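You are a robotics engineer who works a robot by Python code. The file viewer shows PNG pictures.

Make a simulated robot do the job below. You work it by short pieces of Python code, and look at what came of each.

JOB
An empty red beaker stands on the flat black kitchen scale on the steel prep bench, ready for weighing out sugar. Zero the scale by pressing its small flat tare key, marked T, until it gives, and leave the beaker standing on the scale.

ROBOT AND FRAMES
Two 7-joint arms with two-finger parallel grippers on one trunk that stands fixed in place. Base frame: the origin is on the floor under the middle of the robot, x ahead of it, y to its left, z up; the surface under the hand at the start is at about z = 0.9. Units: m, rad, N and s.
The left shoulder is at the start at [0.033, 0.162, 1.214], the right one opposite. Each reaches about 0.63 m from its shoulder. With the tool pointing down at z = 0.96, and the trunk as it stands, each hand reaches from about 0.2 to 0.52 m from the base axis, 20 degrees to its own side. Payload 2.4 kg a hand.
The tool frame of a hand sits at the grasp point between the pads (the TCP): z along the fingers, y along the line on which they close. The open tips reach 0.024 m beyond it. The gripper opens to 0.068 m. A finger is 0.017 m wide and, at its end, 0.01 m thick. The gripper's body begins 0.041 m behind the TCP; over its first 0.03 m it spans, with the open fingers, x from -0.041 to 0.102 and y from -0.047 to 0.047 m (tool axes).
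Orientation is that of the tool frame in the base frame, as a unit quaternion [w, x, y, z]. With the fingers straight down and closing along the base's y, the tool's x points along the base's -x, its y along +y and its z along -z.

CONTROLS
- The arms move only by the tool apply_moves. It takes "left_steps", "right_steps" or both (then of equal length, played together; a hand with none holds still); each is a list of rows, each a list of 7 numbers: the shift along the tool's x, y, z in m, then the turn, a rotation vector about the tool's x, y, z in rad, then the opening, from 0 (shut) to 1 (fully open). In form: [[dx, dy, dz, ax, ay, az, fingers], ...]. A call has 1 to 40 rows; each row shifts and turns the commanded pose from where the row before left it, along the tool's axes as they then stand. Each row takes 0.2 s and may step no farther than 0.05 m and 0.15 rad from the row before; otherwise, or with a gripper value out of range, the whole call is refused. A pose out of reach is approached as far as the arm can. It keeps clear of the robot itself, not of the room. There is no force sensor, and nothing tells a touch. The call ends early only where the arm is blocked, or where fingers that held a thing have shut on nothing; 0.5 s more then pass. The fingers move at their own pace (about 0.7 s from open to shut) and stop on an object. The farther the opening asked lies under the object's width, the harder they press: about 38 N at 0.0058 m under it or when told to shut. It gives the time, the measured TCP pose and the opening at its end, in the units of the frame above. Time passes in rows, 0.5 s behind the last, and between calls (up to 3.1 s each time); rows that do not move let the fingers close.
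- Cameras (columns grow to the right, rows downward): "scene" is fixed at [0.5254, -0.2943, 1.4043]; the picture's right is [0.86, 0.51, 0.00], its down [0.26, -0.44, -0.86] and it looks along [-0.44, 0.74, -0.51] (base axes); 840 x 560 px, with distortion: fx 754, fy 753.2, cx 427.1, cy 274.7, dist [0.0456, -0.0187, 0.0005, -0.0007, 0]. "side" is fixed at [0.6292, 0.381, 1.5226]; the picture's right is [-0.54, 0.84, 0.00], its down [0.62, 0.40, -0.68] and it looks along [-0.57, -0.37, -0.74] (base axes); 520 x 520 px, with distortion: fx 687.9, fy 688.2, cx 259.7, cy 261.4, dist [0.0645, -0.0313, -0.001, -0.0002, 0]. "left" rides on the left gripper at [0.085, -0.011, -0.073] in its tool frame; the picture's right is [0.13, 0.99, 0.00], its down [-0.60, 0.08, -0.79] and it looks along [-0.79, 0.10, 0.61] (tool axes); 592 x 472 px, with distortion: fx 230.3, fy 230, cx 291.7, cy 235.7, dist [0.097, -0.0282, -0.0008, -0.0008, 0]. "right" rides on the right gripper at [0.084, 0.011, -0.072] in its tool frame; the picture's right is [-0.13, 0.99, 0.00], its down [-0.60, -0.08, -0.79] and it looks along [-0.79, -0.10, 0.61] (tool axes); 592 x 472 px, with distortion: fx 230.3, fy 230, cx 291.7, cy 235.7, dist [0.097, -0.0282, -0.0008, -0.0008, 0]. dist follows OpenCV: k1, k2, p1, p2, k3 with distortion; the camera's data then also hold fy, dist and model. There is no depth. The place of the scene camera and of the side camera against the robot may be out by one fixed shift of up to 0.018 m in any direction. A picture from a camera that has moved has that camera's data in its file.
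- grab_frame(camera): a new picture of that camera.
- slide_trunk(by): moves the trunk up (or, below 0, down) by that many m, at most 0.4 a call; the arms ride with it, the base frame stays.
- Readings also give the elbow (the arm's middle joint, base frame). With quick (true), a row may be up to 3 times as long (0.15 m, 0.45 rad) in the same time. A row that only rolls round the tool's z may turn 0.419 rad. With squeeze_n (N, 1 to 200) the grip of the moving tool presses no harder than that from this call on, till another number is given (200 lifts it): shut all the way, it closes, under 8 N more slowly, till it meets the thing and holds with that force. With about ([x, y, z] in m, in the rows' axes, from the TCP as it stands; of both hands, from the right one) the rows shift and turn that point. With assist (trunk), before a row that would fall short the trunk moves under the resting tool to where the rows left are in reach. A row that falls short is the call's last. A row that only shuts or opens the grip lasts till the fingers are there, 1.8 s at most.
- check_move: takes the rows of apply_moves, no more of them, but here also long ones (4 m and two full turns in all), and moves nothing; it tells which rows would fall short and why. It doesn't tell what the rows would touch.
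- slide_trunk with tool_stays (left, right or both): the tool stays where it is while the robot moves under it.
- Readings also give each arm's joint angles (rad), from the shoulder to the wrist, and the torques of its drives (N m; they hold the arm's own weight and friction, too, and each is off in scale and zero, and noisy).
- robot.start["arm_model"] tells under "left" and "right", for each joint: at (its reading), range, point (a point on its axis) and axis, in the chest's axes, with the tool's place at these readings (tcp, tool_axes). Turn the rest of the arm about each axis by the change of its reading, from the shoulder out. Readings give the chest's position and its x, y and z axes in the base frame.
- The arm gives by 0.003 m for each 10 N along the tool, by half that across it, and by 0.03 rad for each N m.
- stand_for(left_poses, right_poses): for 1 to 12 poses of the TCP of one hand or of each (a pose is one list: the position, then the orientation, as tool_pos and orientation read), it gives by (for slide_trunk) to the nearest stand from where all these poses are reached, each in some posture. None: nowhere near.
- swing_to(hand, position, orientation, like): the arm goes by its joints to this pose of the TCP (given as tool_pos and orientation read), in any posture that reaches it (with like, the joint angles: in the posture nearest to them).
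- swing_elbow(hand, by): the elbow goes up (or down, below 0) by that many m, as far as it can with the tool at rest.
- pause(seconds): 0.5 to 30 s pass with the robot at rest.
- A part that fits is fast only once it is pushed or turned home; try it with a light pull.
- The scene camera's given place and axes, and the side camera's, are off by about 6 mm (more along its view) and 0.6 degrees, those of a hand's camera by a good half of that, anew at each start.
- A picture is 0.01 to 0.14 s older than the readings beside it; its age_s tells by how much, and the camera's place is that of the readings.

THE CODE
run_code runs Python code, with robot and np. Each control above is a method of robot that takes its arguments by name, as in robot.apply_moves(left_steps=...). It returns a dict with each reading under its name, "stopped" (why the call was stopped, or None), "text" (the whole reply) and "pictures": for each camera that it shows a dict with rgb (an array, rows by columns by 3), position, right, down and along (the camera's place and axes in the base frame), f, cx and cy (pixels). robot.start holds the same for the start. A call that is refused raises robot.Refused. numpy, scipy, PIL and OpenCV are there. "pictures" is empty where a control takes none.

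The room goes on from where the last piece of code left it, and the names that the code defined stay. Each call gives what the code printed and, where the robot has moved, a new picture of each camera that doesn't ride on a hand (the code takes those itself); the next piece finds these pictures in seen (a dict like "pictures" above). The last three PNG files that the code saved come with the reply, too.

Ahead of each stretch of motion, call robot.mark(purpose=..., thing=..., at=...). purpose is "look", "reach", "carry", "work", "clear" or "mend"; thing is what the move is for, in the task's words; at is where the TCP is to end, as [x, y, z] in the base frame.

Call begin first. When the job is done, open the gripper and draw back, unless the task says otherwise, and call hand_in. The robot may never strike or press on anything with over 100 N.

Request:
begin()

```text
The code runs in /workdir/runs/start0.
t: 0.0
left_tool_pos: [0.2874, 0.298, 1.201]
left_orientation: [0.0, -0.001, 1.0, 0.0]
left_finger_gap: 0.068
left_joint angles: [-0.073, 2.082, 0.398, 1.829, 2.124, -1.656, 0.421]
left_joint torques: [4.7, 5.4, 2.83, -1.45, 0.09, -0.11, -0.05]
left_elbow: [0.0725, 0.3664, 1.3359]
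right_tool_pos: [0.3267, 0.0236, 1.1958]
right_orientation: [0.001, -0.001, 1.0, 0.0]
right_finger_gap: 0.0679
right_joint angles: [1.988, 0.192, -1.415, 1.494, -1.225, 1.808, -1.768]
right_joint torques: [5.77, 1.4, 5.87, -0.89, -0.16, -0.11, 0.05]
right_elbow: [0.2559, -0.1824, 1.3058]
trunk travel left (down, up): [-0.427, 0.422]
chest position: [0.0178, 0.0025, 1.2144]
chest axes: [[0.9984, -0.0001, -0.0566], [0.0, 1.0, -0.0019], [0.0566, 0.0019, 0.9984]]
at 0 s; pictures: scene, side
```

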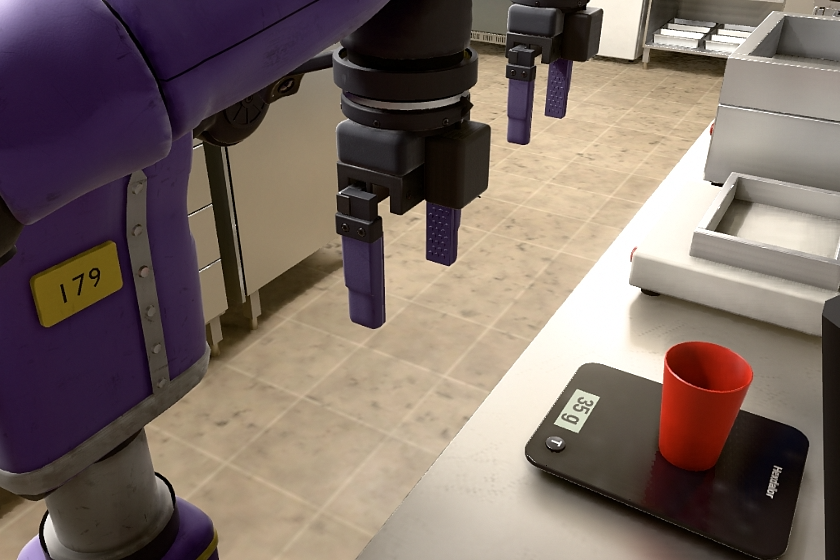

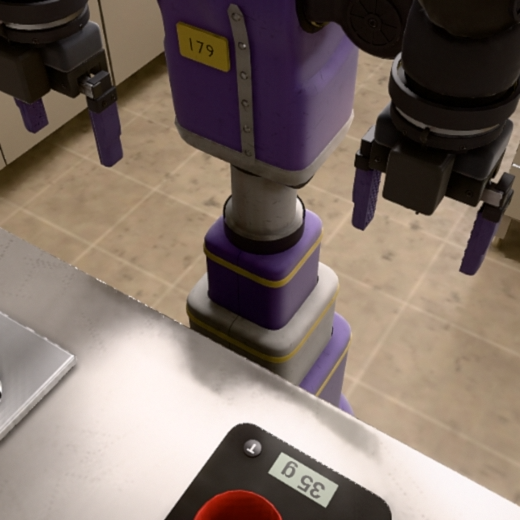

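```python
import cv2
from PIL import Image
print({k:(v if k not in('pictures','arm_model','text') else '...') for k,v in robot.start.items()})
P={}
for c in ['scene','side','left','right']:
    r=robot.grab_frame(camera=c)
    p=r['pictures'][c]; P[c]=p
    print(c,{k:v for k,v in p.items() if k!='rgb'})
def crop(p,x,y,h,s,name):
    im=Image.fromarray(p['rgb']).crop((x-h,y-h,x+h,y+h)).resize((2*h*s,2*h*s),Image.BICUBIC); im.save(name)
crop(P['scene'],556,443,40,10,'a.png')
crop(P['side'],253,448,40,10,'b.png')
Image.fromarray(np.hstack([P['left']['rgb'],P['right']['rgb']])).save('c.png')
```

```text
{'stopped': None, 'text': '...', 't': 0.0, 'left_tool_pos': [0.2874, 0.298, 1.201], 'left_orientation': [0.0, -0.001, 1.0, 0.0], 'left_finger_gap': 0.068, 'left_joint angles': [-0.073, 2.082, 0.398, 1.829, 2.124, -1.656, 0.421], 'left_joint torques': [4.7, 5.4, 2.83, -1.45, 0.09, -0.11, -0.05], 'left_elbow': [0.0725, 0.3664, 1.3359], 'right_tool_pos': [0.3267, 0.0236, 1.1958], 'right_orientation': [0.001, -0.001, 1.0, 0.0], 'right_finger_gap': 0.0679, 'right_joint angles': [1.988, 0.192, -1.415, 1.494, -1.225, 1.808, -1.768], 'right_joint torques': [5.77, 1.4, 5.87, -0.89, -0.16, -0.11, 0.05], 'right_elbow': [0.2559, -0.1824, 1.3058], 'trunk travel left (down, up)': [-0.427, 0.422], 'chest position': [0.0178, 0.0025, 1.2144], 'chest axes': [[0.9984, -0.0001, -0.0566], [0.0, 1.0, -0.0019], [0.0566, 0.0019, 0.9984]], 'pictures': '...', 'arm_model': '...'}
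scene {'position': array([ 0.5254, -0.2943,  1.4043]), 'right': array([0.8589, 0.5122, 0.    ]), 'down': array([ 0.2595, -0.4352, -0.8621]), 'along': array([-0.4416,  0.7405, -0.5067]), 'f': 754.0, 'cx': 427.1, 'cy': 274.7, 'fy': 753.2, 'dist': array([ 0.0456, -0.0187,  0.0005, -0.0007,  0.    ]), 'model': 'radial', 'age_s': 0.048}
side {'position': array([0.6292, 0.381 , 1.5226]), 'right': array([-0.5419,  0.8404,  0.    ]), 'down': array([ 0.6179,  0.3984, -0.6779]), 'along': array([-0.5697, -0.3674, -0.7352]), 'f': 687.9, 'cx': 259.7, 'cy': 261.4, 'fy': 688.2, 'dist': array([ 0.0645, -0.0313, -0.001 , -0.0002,  0.    ]), 'model': 'radial', 'age_s': 0.041}
left {'position': array([0.2017, 0.2888, 1.2735]), 'right': array([-1.317e-01,  9.913e-01,  2.000e-04]), 'down': array([0.6047, 0.0802, 0.7925]), 'along': array([ 0.7856,  0.1045, -0.6099]), 'f': 230.3, 'cx': 291.7, 'cy': 235.7, 'fy': 230.0, 'dist': array([ 0.097 , -0.0282, -0.0008, -0.0008,  0.    ]), 'model': 'radial', 'age_s': 0.054}
right {'position': array([0.2431, 0.0353, 1.2676]), 'right': array([ 1.288e-01,  9.916e-01, -3.000e-04]), 'down': array([ 0.6046, -0.0783,  0.7927]), 'along': array([ 0.7861, -0.1024, -0.6097]), 'f': 230.3, 'cx': 291.7, 'cy': 235.7, 'fy': 230.0, 'dist': array([ 0.097 , -0.0282, -0.0008, -0.0008,  0.    ]), 'model': 'radial', 'age_s': 0.047}
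at 0 s; pictures: a.png, b.png, c.png
```

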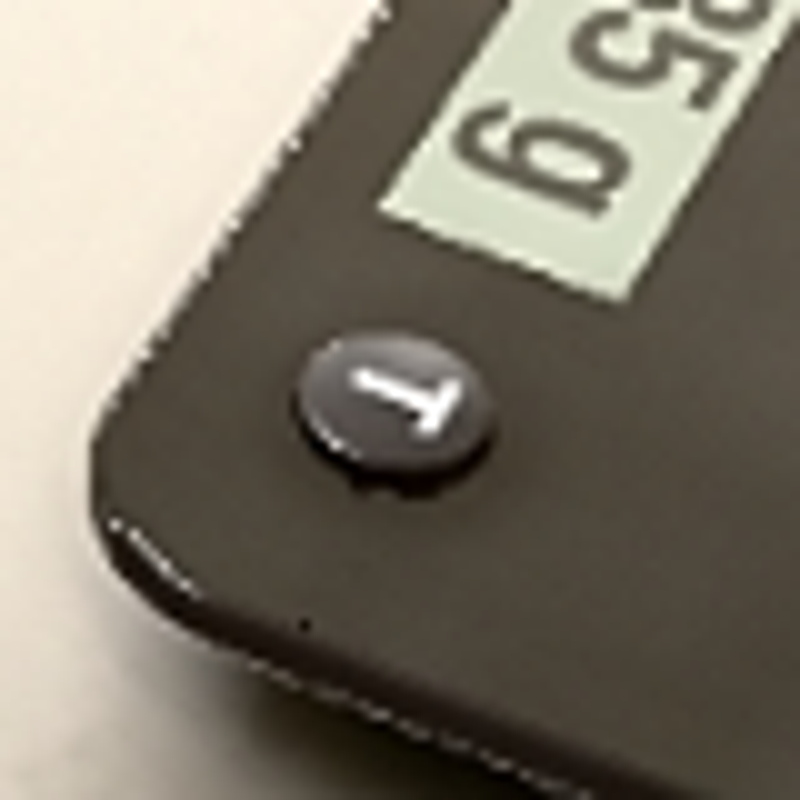

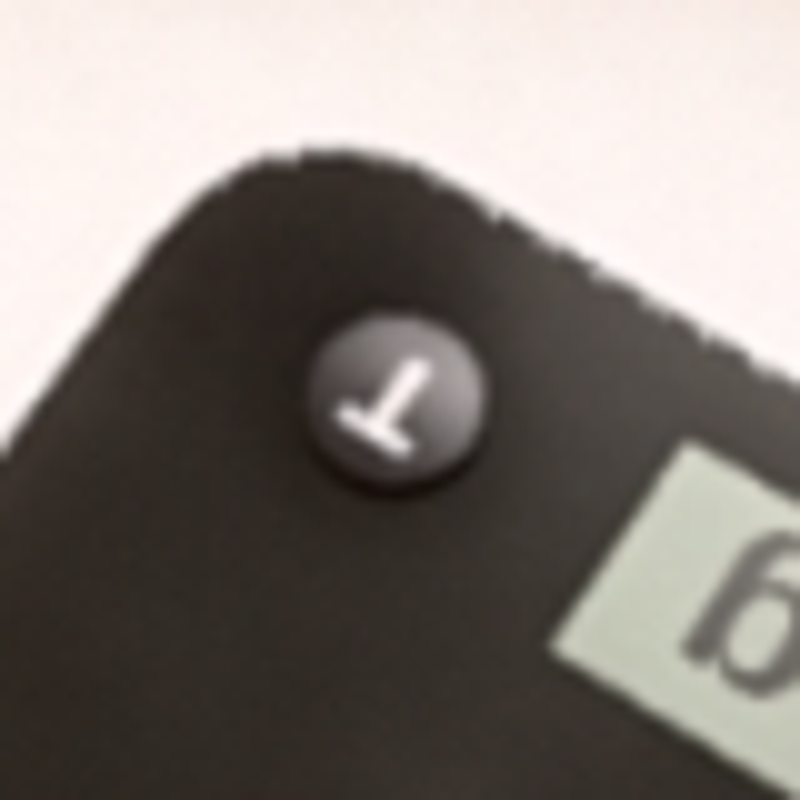

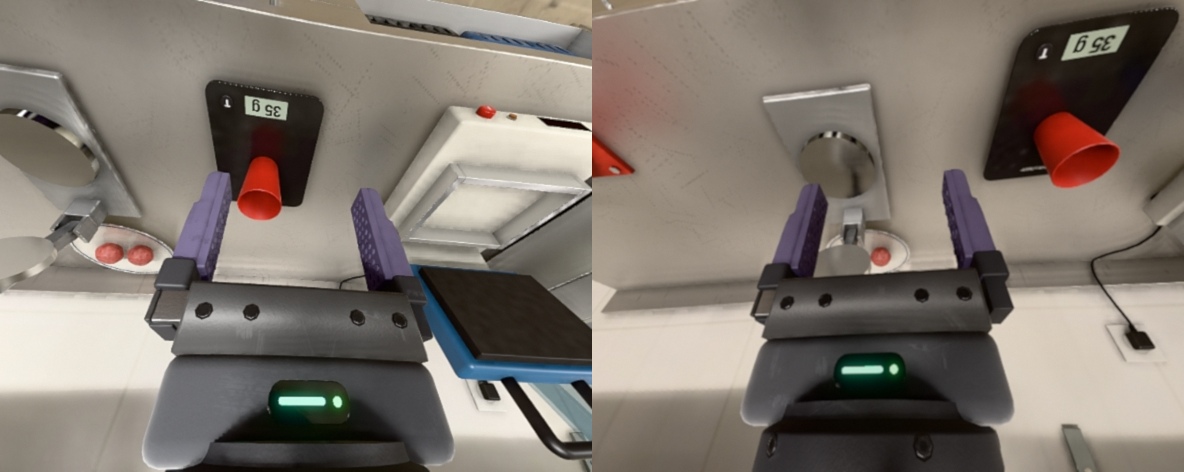

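```python
crop(P['left'],250,105,50,8,'a.png')
crop(P['right'],490,50,50,8,'b.png')
def ray(p,u,v):
    K=np.array([[p['f'],0,p['cx']],[0,p['fy'],p['cy']],[0,0,1]])
    x,y=cv2.undistortPoints(np.array([[[u,v]]],float),K,np.array(p['dist']))[0,0]
    d=x*p['right']+y*p['down']+p['along']; return np.array(p['position']),d/np.linalg.norm(d)
def proj(p,X):
    d=np.array(X)-p['position']; c=np.array([d@p['right'],d@p['down'],d@p['along']])
    K=np.array([[p['f'],0,p['cx']],[0,p['fy'],p['cy']],[0,0,1]])
    return cv2.projectPoints(c[None],np.zeros(3),np.zeros(3),K,np.array(p['dist']))[0][0,0]
def tri(rs):
    A=sum(np.eye(3)-np.outer(d,d) for o,d in rs); b=sum((np.eye(3)-np.outer(d,d))@o for o,d in rs)
    X=np.linalg.solve(A,b); return X,[round(float(np.linalg.norm(np.cross(X-o,d))),4) for o,d in rs]
def atz(r,z): o,d=r; return o+d*(z-o[2])/d[2]
key={'scene':(555.3,442.8),'side':(252.4,447.5),'left':(227,102.5),'right':(452,51)}
rs={c:ray(P[c],*key[c]) for c in key}
import itertools
for n in (2,4):
  for cs in itertools.combinations(key,n): print(cs,tri([rs[c] for c in cs]))
```

```text
('scene', 'side') (array([0.36590746, 0.20559721, 0.92463393]), [0.004, 0.004])
('scene', 'left') (array([0.36175123, 0.21674294, 0.91812167]), [0.0031, 0.0031])
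('scene', 'right') (array([0.36167285, 0.20710762, 0.92469226]), [0.0002, 0.0002])
('side', 'left') (array([0.36680283, 0.21077496, 0.91671453]), [0.0071, 0.0071])
('side', 'right') (array([0.36553271, 0.2067138 , 0.91987078]), [0.0035, 0.0035])
('left', 'right') (array([0.36857415, 0.21597296, 0.90725104]), [0.001, 0.001])
('scene', 'side', 'left', 'right') (array([0.36420255, 0.21093488, 0.91930961]), [0.0041, 0.0077, 0.0074, 0.0013])
at 0 s; pictures: a.png, b.png
```

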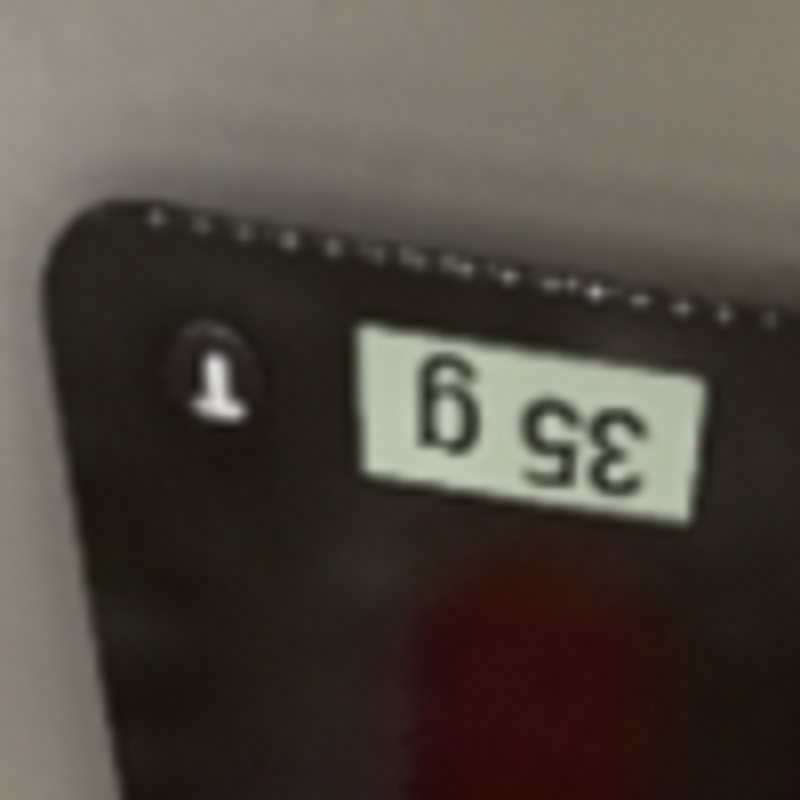

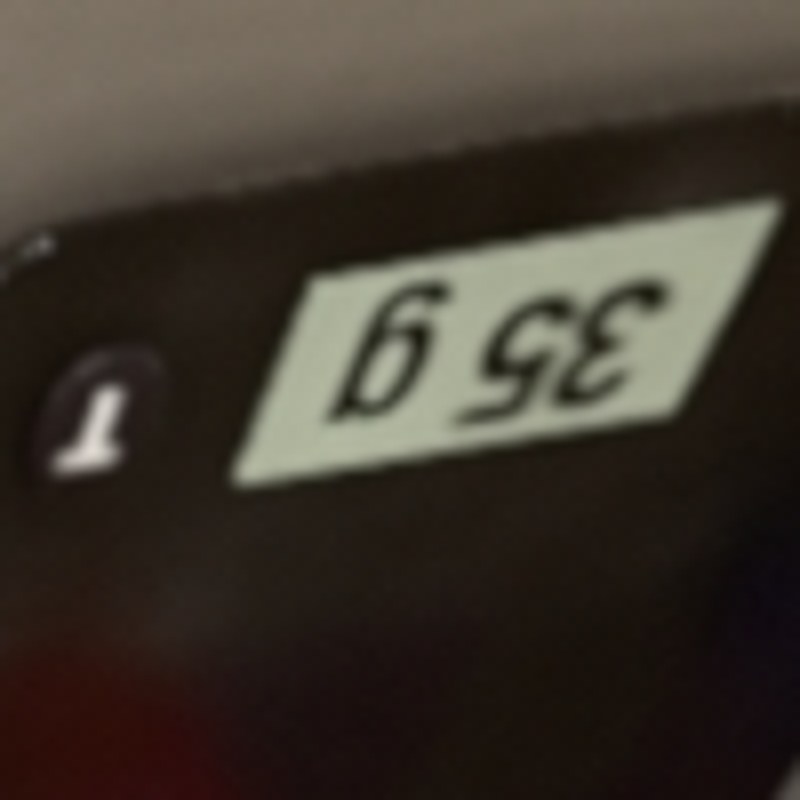

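```python
rim={'scene':(709,366),'left':(260,205),'right':(492,167)}
rr={c:ray(P[c],*rim[c]) for c in rim}
X,e=tri(list(rr.values())); print('rim',X,e)
for uv in [(665,358),(753,375),(700,342),(720,391)]: print(atz(ray(P['scene'],*uv),X[2]))
for uv in [(237,204),(283,206),(260,190),(260,221)]: print('L',atz(ray(P['left'],*uv),X[2]))
for uv in [(240,490),(200,510),(278,510)]: print('side',atz(ray(P['side'],*uv),X[2]))
# finger tips projected for camera offset
from scipy.spatial.transform import Rotation as Rot
def R_of(q): return Rot.from_quat([q[1],q[2],q[3],q[0]])
for c in ['scene','side']:
    im=cv2.resize(P[c]['rgb'],None,fx=2,fy=2,interpolation=cv2.INTER_CUBIC).copy()
    for h in ['left','right']:
        p=np.array(robot.start[h+'_tool_pos']); R=R_of(robot.start[h+'_orientation'])
        for sy in (-1,1):
            for sx in (-1,1):
              for yy in (0.034,0.044):
                u,v=proj(P[c],p+R.apply([sx*0.0085,sy*yy,0.024]))
                cv2.circle(im,(int(u*2+1),int(v*2+1)),2,(0,255,0),-1)
    Image.fromarray(im).save(c+'.png')
print(robot.check_move(left_steps=[[-(0.363-0.2874),0.213-0.298,1.201-0.935,0,0,0,0]])['text'])
```

```text
rim [0.4684168  0.27051459 1.00866959] [0.0031, 0.0028, 0.005]
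[0.43122806 0.26703748 1.00866959]
[0.50058977 0.28128979 1.00866959]
[0.45125316 0.30687844 1.00866959]
[0.48181996 0.24540524 1.00866959]
L [0.47230437 0.237157   1.00866959]
L [0.46675953 0.3099286  1.00866959]
L [0.43812603 0.27258674 1.00866959]
L [0.50851598 0.2740843  1.00866959]
side [0.44154199 0.24182895 1.00866959]
side [0.47086651 0.22505092 1.00866959]
side [0.4388917  0.27477935 1.00866959]
every row is in reach
at 0 s; pictures: scene, side, scene.png, side.png
```

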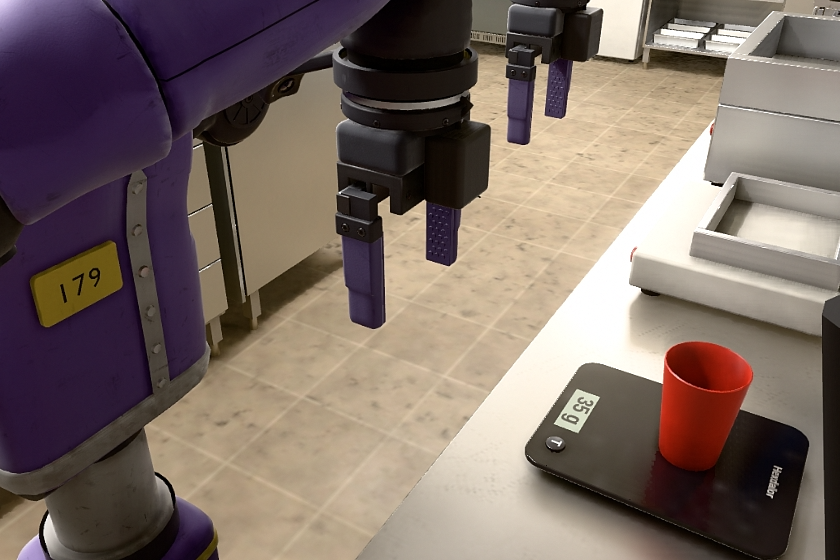

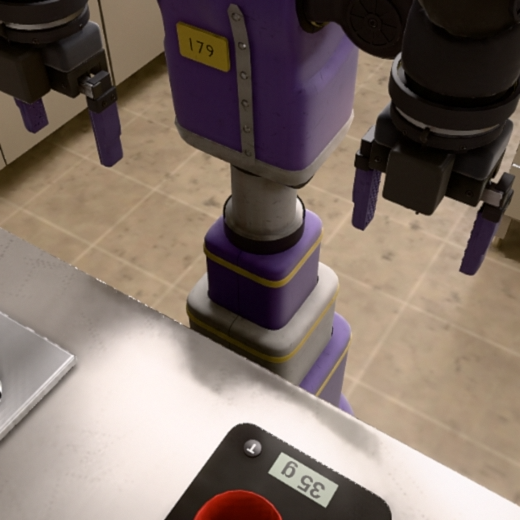

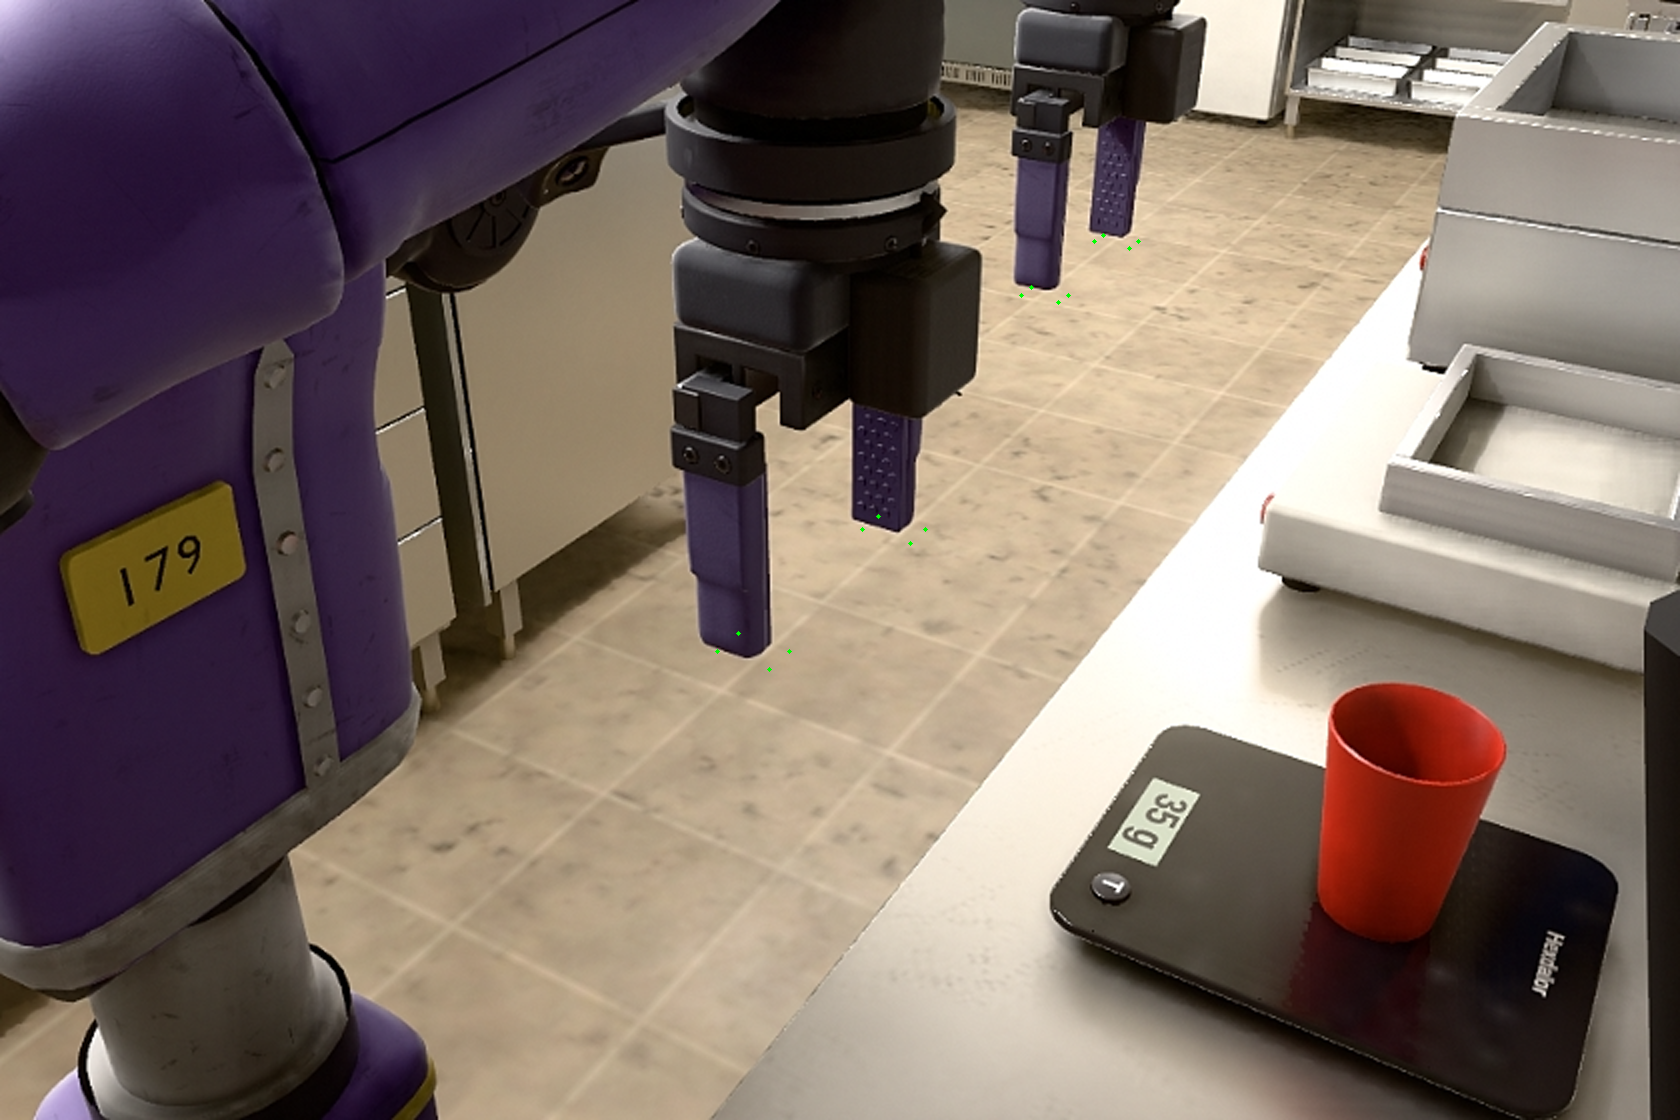

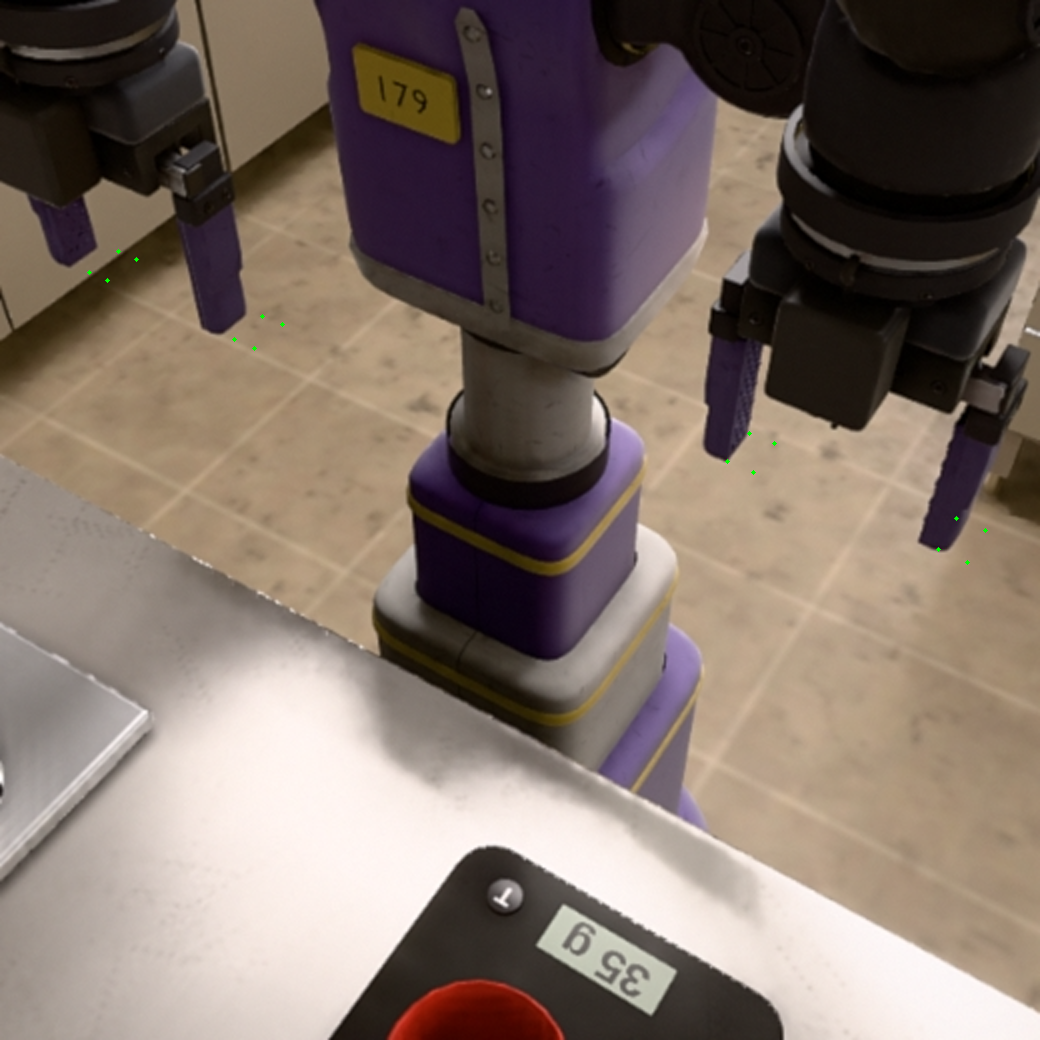

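```python
rs2=[ray(P['scene'],555.3+3.5,442.8+4),ray(P['side'],252.4+11,447.5+5),ray(P['left'],226.5,102.3),ray(P['right'],451.6,52.3)]
K0,e=tri(rs2); print(K0,e)
cur=robot.start
cmd=np.array(cur['left_tool_pos']); Rl=R_of(cur['left_orientation'])
def rows_to(target,n,g,smooth=True):
    global cmd
    d=Rl.inv().apply(np.array(target)-cmd)
    t=np.linspace(0,1,n+1); s=(3*t**2-2*t**3) if smooth else t
    gs=g if hasattr(g,'__len__') else [g]*n
    cmd=np.array(target,float)
    return [[*map(float,d*(s[i+1]-s[i])),0,0,0,float(gs[i])] for i in range(n)]
tgt=[float(K0[0]),float(K0[1]),0.975]
robot.mark(purpose='reach',thing='tare key marked T',at=tgt)
cur=robot.apply_moves(left_steps=rows_to(tgt,10,[.8,.6,.4,.2,0,0,0,0,0,0]))
print(cur['text'])
Q={c:robot.grab_frame(camera=c)['pictures'][c] for c in ['left','right','scene','side']}
Image.fromarray(Q['left']['rgb']).resize((1184,944),Image.BICUBIC).save('a.png')
print({c:proj(Q[c],K0) for c in Q})
```

```text
[0.36509722 0.21449507 0.91458702] [0.0019, 0.0006, 0.0025, 0.0026]
t: 3.0
left_tool_pos: [0.363, 0.215, 0.9731]
left_orientation: [0.0, 0.0, 1.0, 0.0]
left_finger_gap: 0.0
left_joint angles: [-1.019, 2.456, 0.504, 1.744, 1.922, -0.826, 0.712]
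left_joint torques: [8.68, 1.4, 2.15, -0.93, 0.07, -0.07, 0.0]
left_elbow: [0.2133, 0.3028, 1.2846]
right_tool_pos: [0.3272, 0.0234, 1.1959]
right_orientation: [0.0, -0.001, 1.0, -0.001]
right_finger_gap: 0.0679
right_joint angles: [1.99, 0.188, -1.415, 1.494, -1.223, 1.81, -1.766]
right_joint torques: [5.49, 1.4, 6.0, -0.67, -0.13, -0.12, 0.09]
right_elbow: [0.256, -0.1822, 1.303]
left joints allow a turn about the tool's z of: [3.665, -2.269]
trunk travel left (down, up): [-0.427, 0.422]
chest position: [0.0196, 0.0022, 1.215]
chest axes: [[0.9983, -0.0001, -0.0575], [0.0, 1.0, -0.0014], [0.0575, 0.0014, 0.9983]]
{'left': array([293.03555512, 154.40449046]), 'right': array([454.79740952,  50.50156108]), 'scene': array([560.76714629, 447.67443259]), 'side': array([263.0315524 , 452.99571014])}
at 3 s; pictures: scene, side, a.png
```

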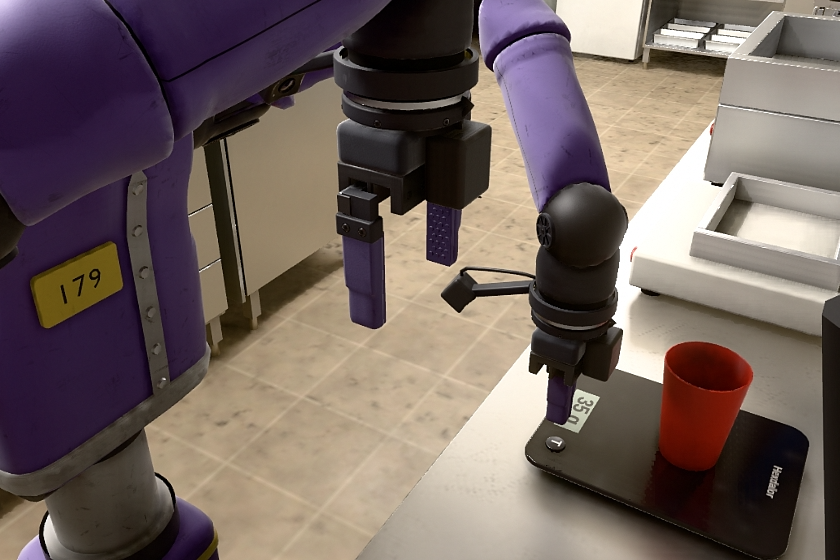

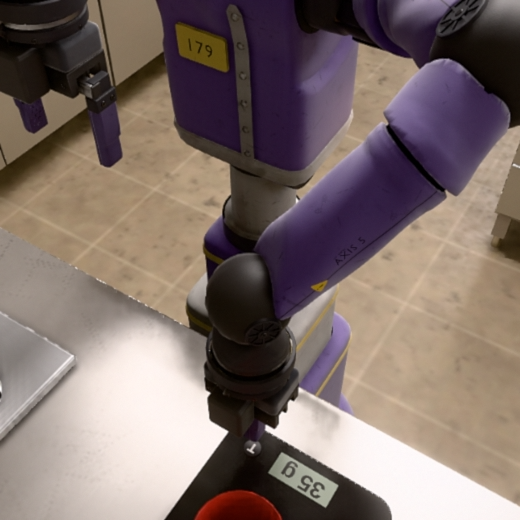

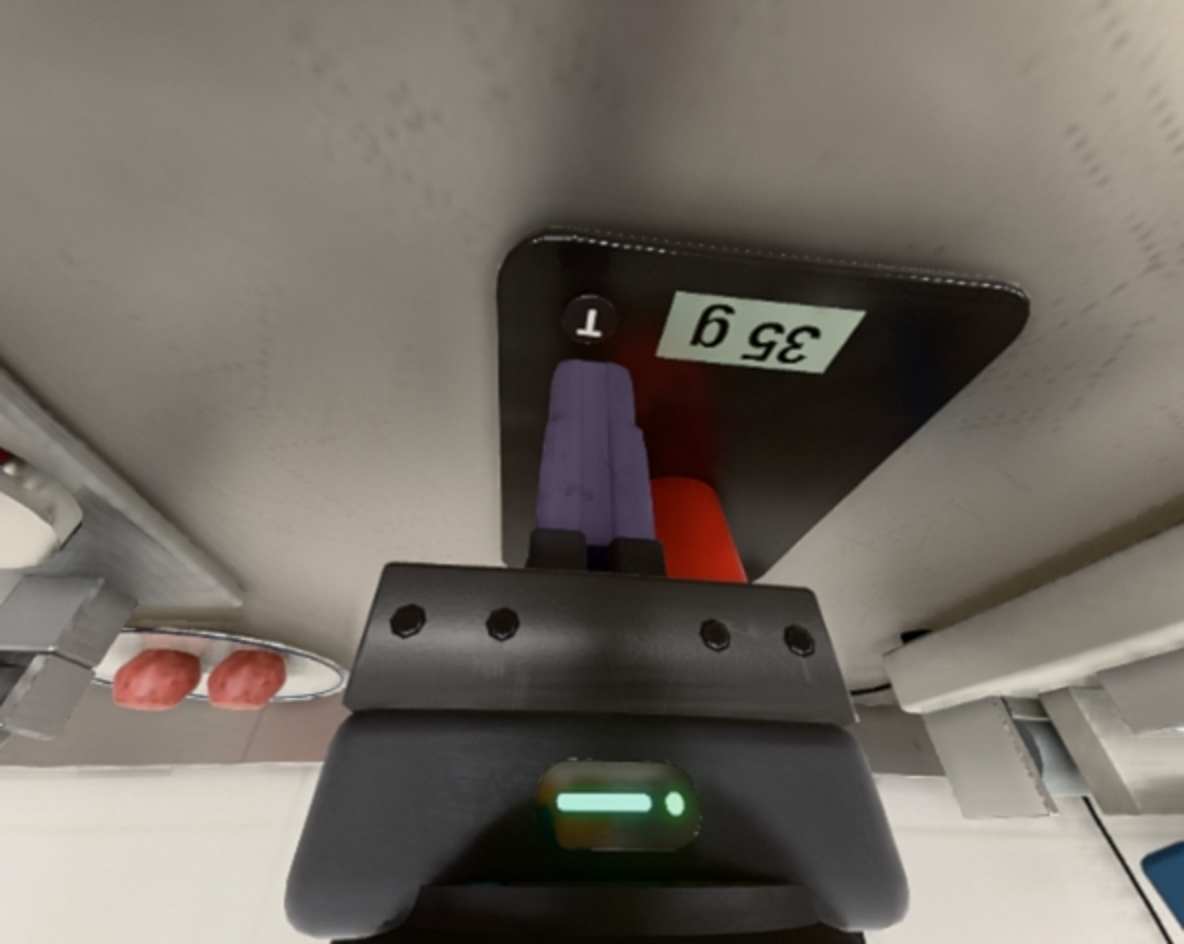

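```python
r=robot.grab_frame(camera='left'); Q['left']=r['pictures']['left']; print(r['text']); print(Q['left']['position'])
p=np.array(r.get('left_tool_pos',cur['left_tool_pos'])); R=R_of(cur['left_orientation'])
def cropm(pic,x,y,h,s,name,pts):
    im=np.array(Image.fromarray(pic['rgb']).crop((x-h,y-h,x+h,y+h)).resize((2*h*s,2*h*s),Image.BICUBIC))
    im=(255*(im/255.)**0.6).astype(np.uint8)
    for X in pts:
        u,v=proj(pic,X); cv2.circle(im,(int((u-(x-h)+.5)*s),int((v-(y-h)+.5)*s)),3,(0,255,0),-1)
    Image.fromarray(im).save(name)
tips=[p+R.apply([sx*.0085,sy*.01,.024]) for sx in(-1,1) for sy in (-1,0,1)]
cropm(Q['left'],295,170,40,10,'a.png',tips)
cropm(Q['scene'],558,430,40,10,'b.png',tips)
cropm(Q['right'],455,60,40,10,'c.png',tips)
print(tri([ray(Q['left'],294.5,159.3),ray(P['left'],226.5,102.3)]))
print(tri([ray(Q['left'],294.5,159.3)]+rs2))
```

```text
taken
[0.2787 0.2021 1.0477]
(array([0.36671025, 0.21634975, 0.91556297]), [0.0011, 0.0011])
(array([0.36551937, 0.21468897, 0.91544213]), [0.0022, 0.0023, 0.0006, 0.0023, 0.0029])
at 3 s; pictures: a.png, b.png, c.png
```

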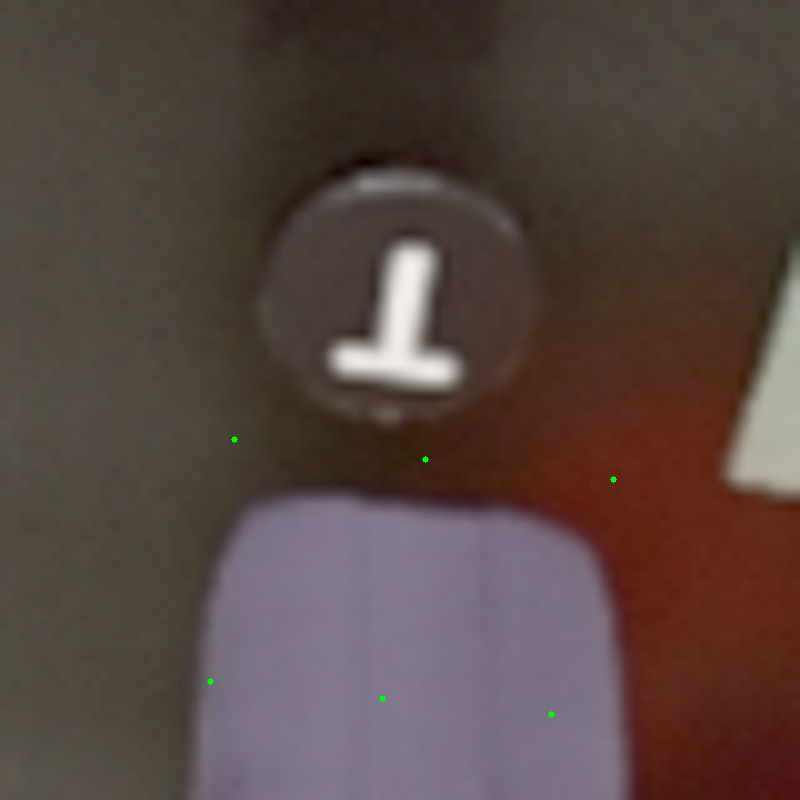

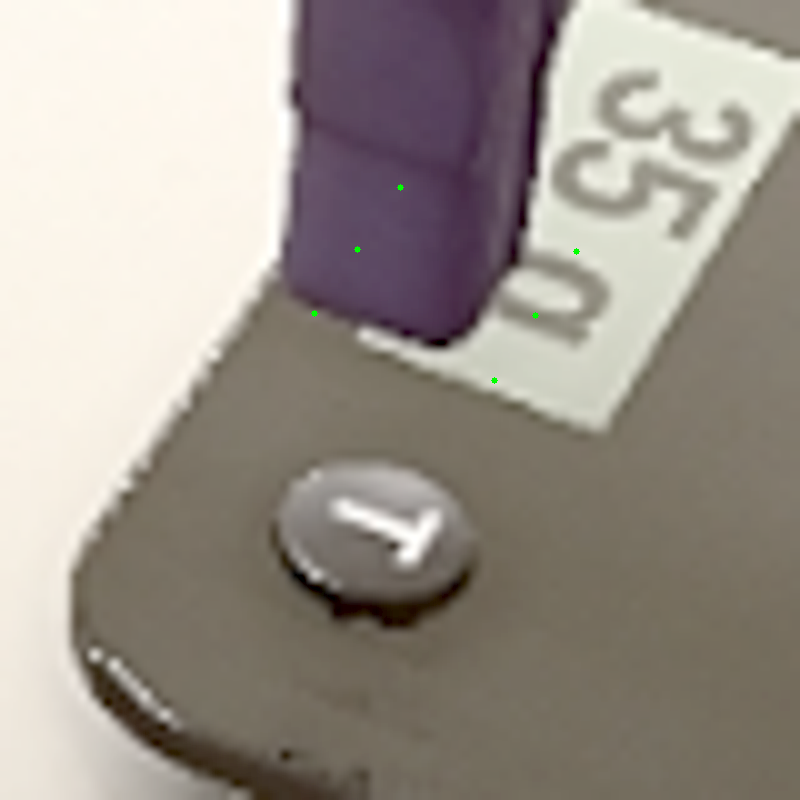

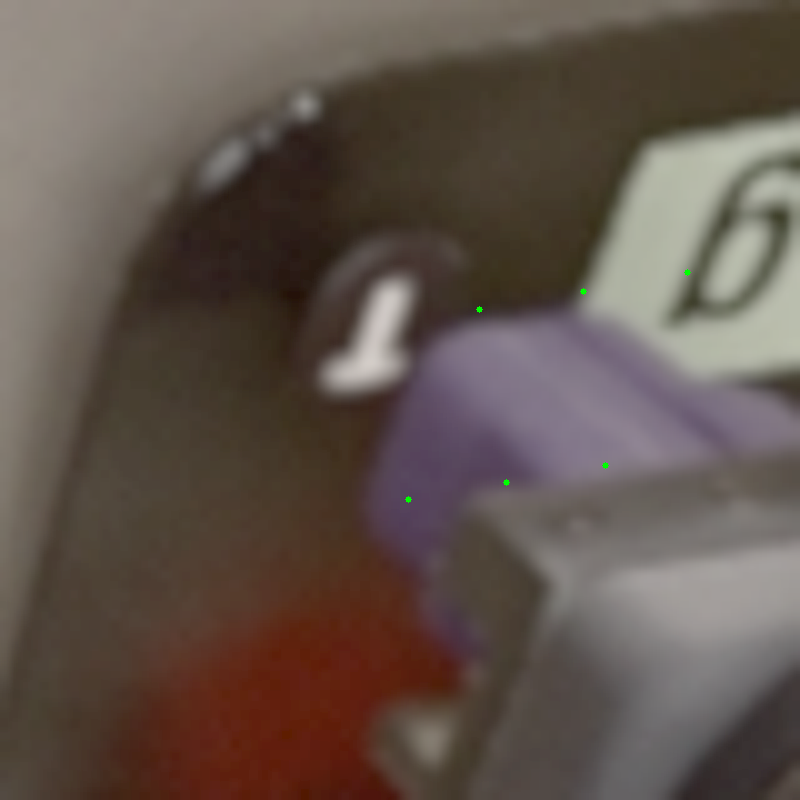

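```python
rs3=[ray(Q['left'],294.5+.3,159.7-2.7),ray(Q['scene'],555.1+3.7,442.5+2.5),ray(Q['right'],452.5+3.9,53-1.6)]
print(tri(rs3)); print(tri(rs3[:2])); print(tri([rs3[0],rs3[2]]))
for z in (.912,.915,.918): print(z,[atz(r_,z).round(4) for r_ in rs3])
cropm(Q['side'],255,440,40,10,'a.png',tips)
print(cmd,cur['left_tool_pos'], P['left']['position']-robot.start['left_tool_pos'],Q['left']['position']-cur['left_tool_pos'], Q['left']['right'],Q['left']['along'])
print(robot.check_move(left_steps=[[-.002,0,0.04,0,0,0,0]])['text'])
```

```text
(array([0.36417111, 0.21472745, 0.91801231]), [0.0008, 0.0014, 0.0009])
(array([0.36372171, 0.21481302, 0.91774995]), [0.0011, 0.0011])
(array([0.36559059, 0.21571164, 0.91647915]), [0.0, 0.0])
0.912 [array([0.3685, 0.2162, 0.912 ]), array([0.3613, 0.2196, 0.912 ]), array([0.3672, 0.218 , 0.912 ])]
0.915 [array([0.3665, 0.2158, 0.915 ]), array([0.3623, 0.2165, 0.915 ]), array([0.3661, 0.2165, 0.915 ])]
0.918 [array([0.3645, 0.2155, 0.918 ]), array([0.3633, 0.2133, 0.918 ]), array([0.3651, 0.215 , 0.918 ])]
[0.36509722 0.21449507 0.975     ] [0.363, 0.215, 0.9731] [-0.0857 -0.0092  0.0725] [-0.0843 -0.0129  0.0746] [-0.1298  0.9915  0.0015] [ 0.7865  0.1039 -0.6088]
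every row is in reach
at 3 s; pictures: scene, side, a.png
```

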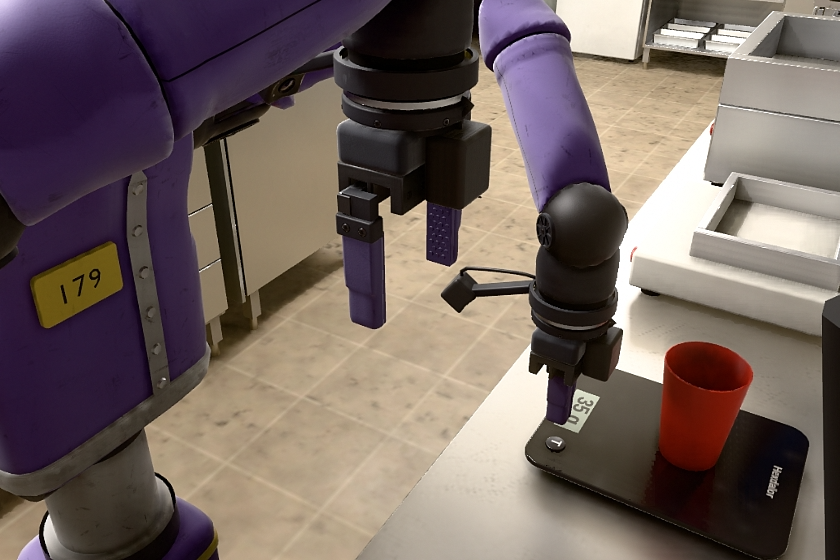

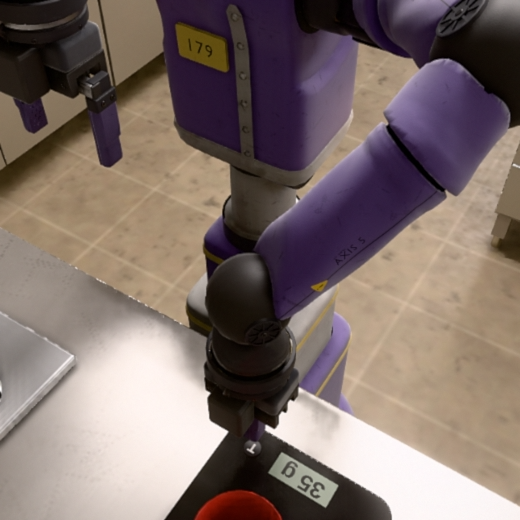

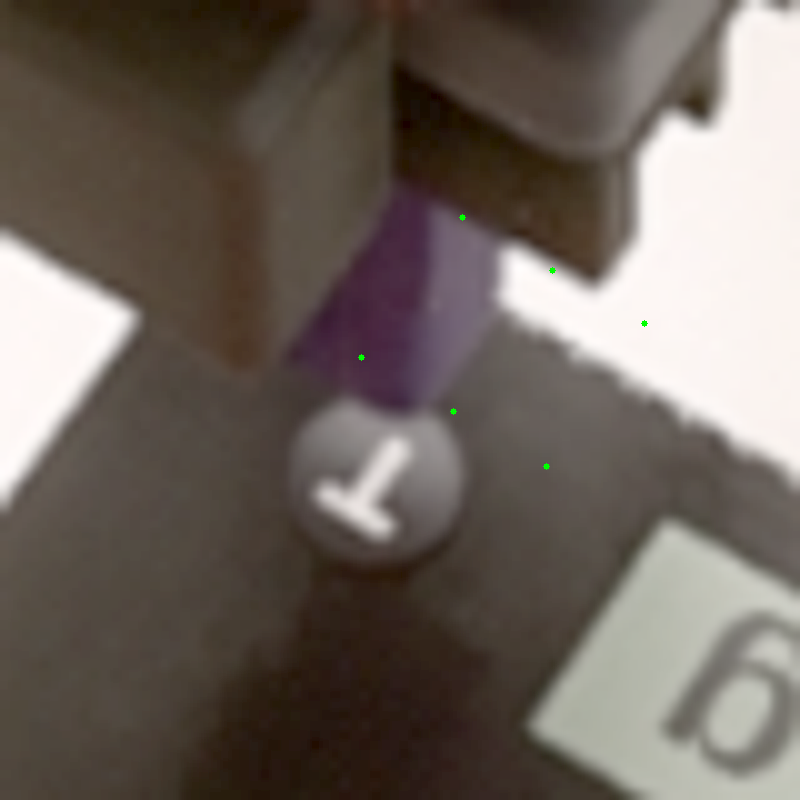

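```python
tgt=[0.366,0.2152,0.938]
robot.mark(purpose='work',thing='tare key marked T',at=tgt)
rows=rows_to([0.366,0.2152,0.948],3,0,smooth=False)+rows_to(tgt,5,0,smooth=False)
cur=robot.apply_moves(left_steps=rows)
print(cur['text'])
Q2={c:robot.grab_frame(camera=c)['pictures'][c] for c in ['left','right','scene']}
cropm(Q2['left'],330,190,100,4,'a.png',[])
cropm(Q2['scene'],558,430,40,10,'b.png',[])
```

```text
t: 4.8
left_tool_pos: [0.365, 0.216, 0.9426]
left_orientation: [0.002, -0.001, 1.0, 0.0]
left_finger_gap: 0.0
left_joint angles: [-1.136, 2.489, 0.503, 1.677, 1.888, -0.747, 0.721]
left_joint torques: [4.0, 1.89, 0.97, 0.06, 0.26, 0.07, -0.06]
left_elbow: [0.2233, 0.2968, 1.2656]
right_tool_pos: [0.3262, 0.0232, 1.1962]
right_orientation: [0.001, -0.001, 1.0, -0.001]
right_finger_gap: 0.0679
right_joint angles: [1.988, 0.187, -1.415, 1.491, -1.223, 1.81, -1.768]
right_joint torques: [5.36, 1.0, 5.61, -1.17, -0.32, -0.12, 0.04]
right_elbow: [0.2575, -0.1792, 1.3031]
left joints allow a turn about the tool's z of: [3.665, -2.269]
trunk travel left (down, up): [-0.427, 0.422]
chest position: [0.0169, 0.0014, 1.2146]
chest axes: [[0.9984, 0.0, -0.0562], [-0.0001, 1.0, -0.001], [0.0562, 0.001, 0.9984]]
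at 5 s; pictures: scene, side, a.png, b.png
```

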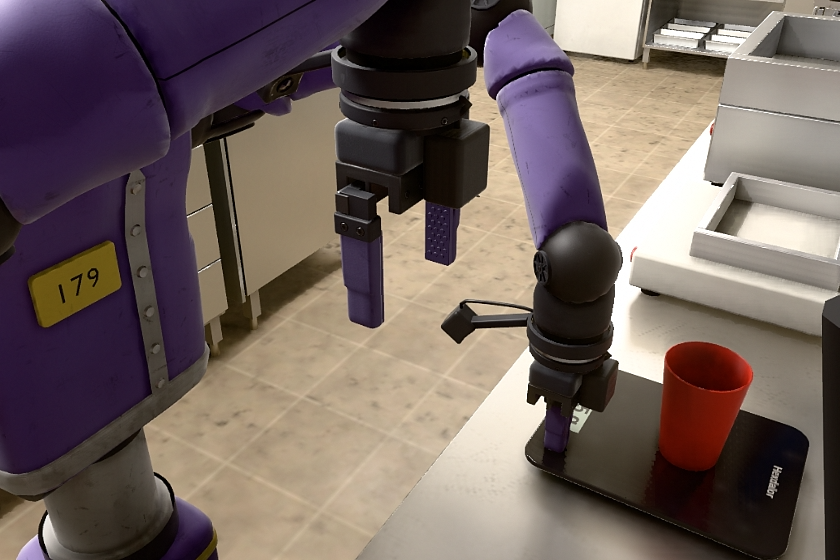

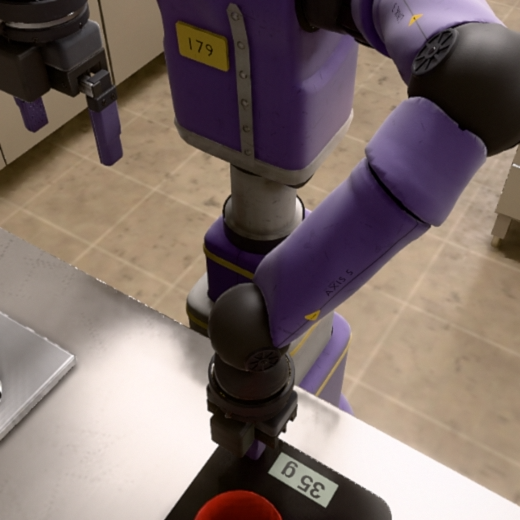

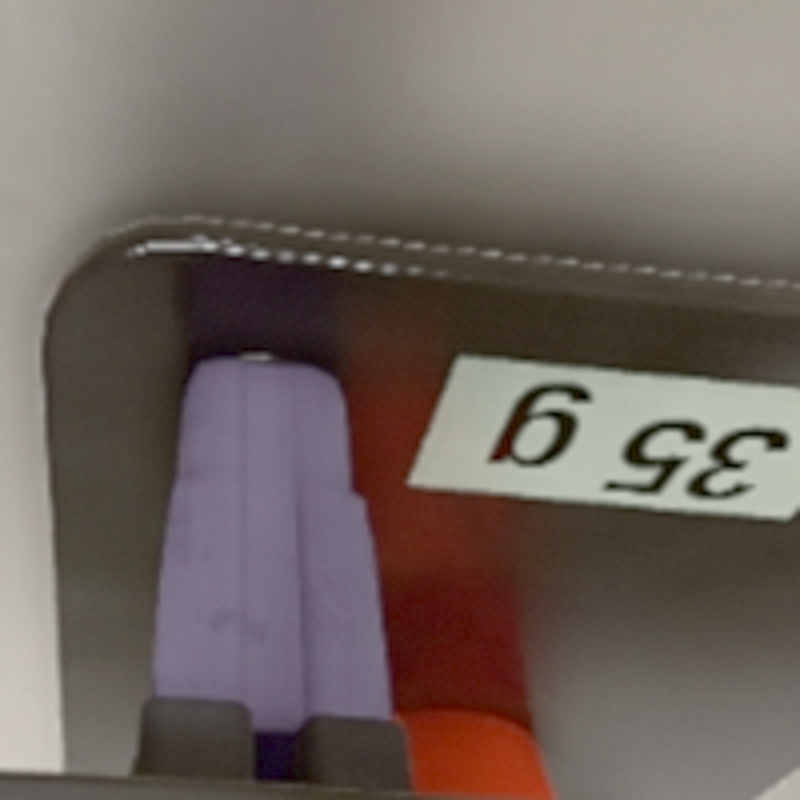

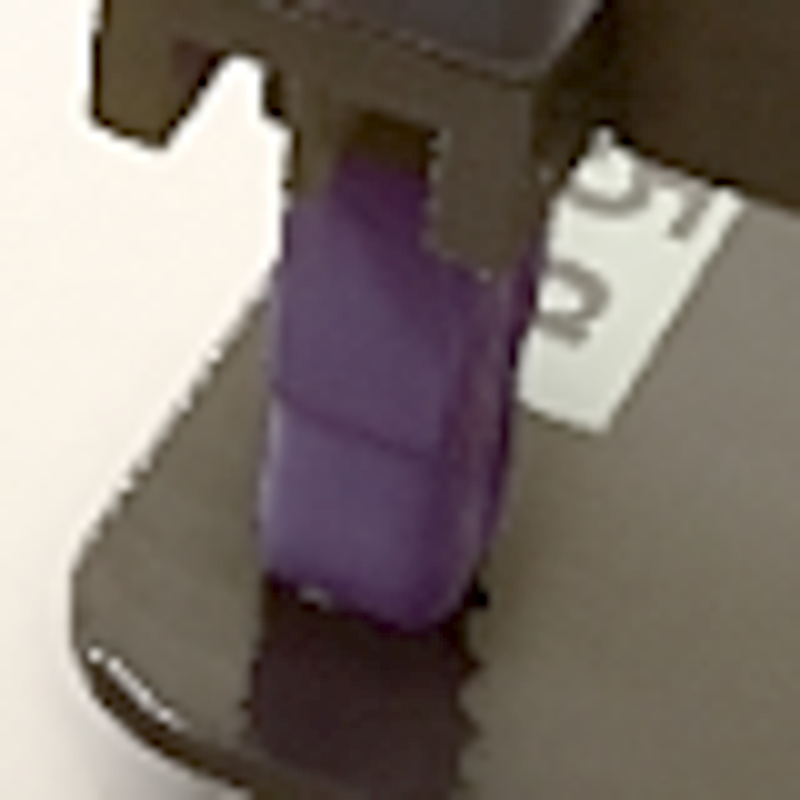

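```python
fr=[robot.grab_frame(camera='scene')['pictures']['scene'] for i in range(1)]
def cr(a,x,y,h,s): 
    im=np.array(Image.fromarray(a).crop((x-h,y-h,x+h,y+h)).resize((2*h*s,2*h*s),Image.NEAREST)); return (255*(im/255.)**0.55).astype(np.uint8)
Image.fromarray(np.hstack([cr(Q['scene']['rgb'],555,445,18,18),cr(fr[0]['rgb'],555,445,18,18)])).save('a.png')
rr_=robot.grab_frame(camera='right')['pictures']['right']; ll=robot.grab_frame(camera='left')['pictures']['left']
Image.fromarray(np.hstack([cr(Q['right']['rgb'],455,50,24,14),cr(rr_['rgb'],455,50,24,14)])).save('b.png')
Image.fromarray(ll['rgb']).resize((1184,944),Image.BICUBIC).save('c.png')
print(ll['position'],Q2['left']['position'])
```

```text
[0.279  0.2035 1.0152] [0.279  0.2035 1.0152]
at 5 s; pictures: a.png, b.png, c.png
```

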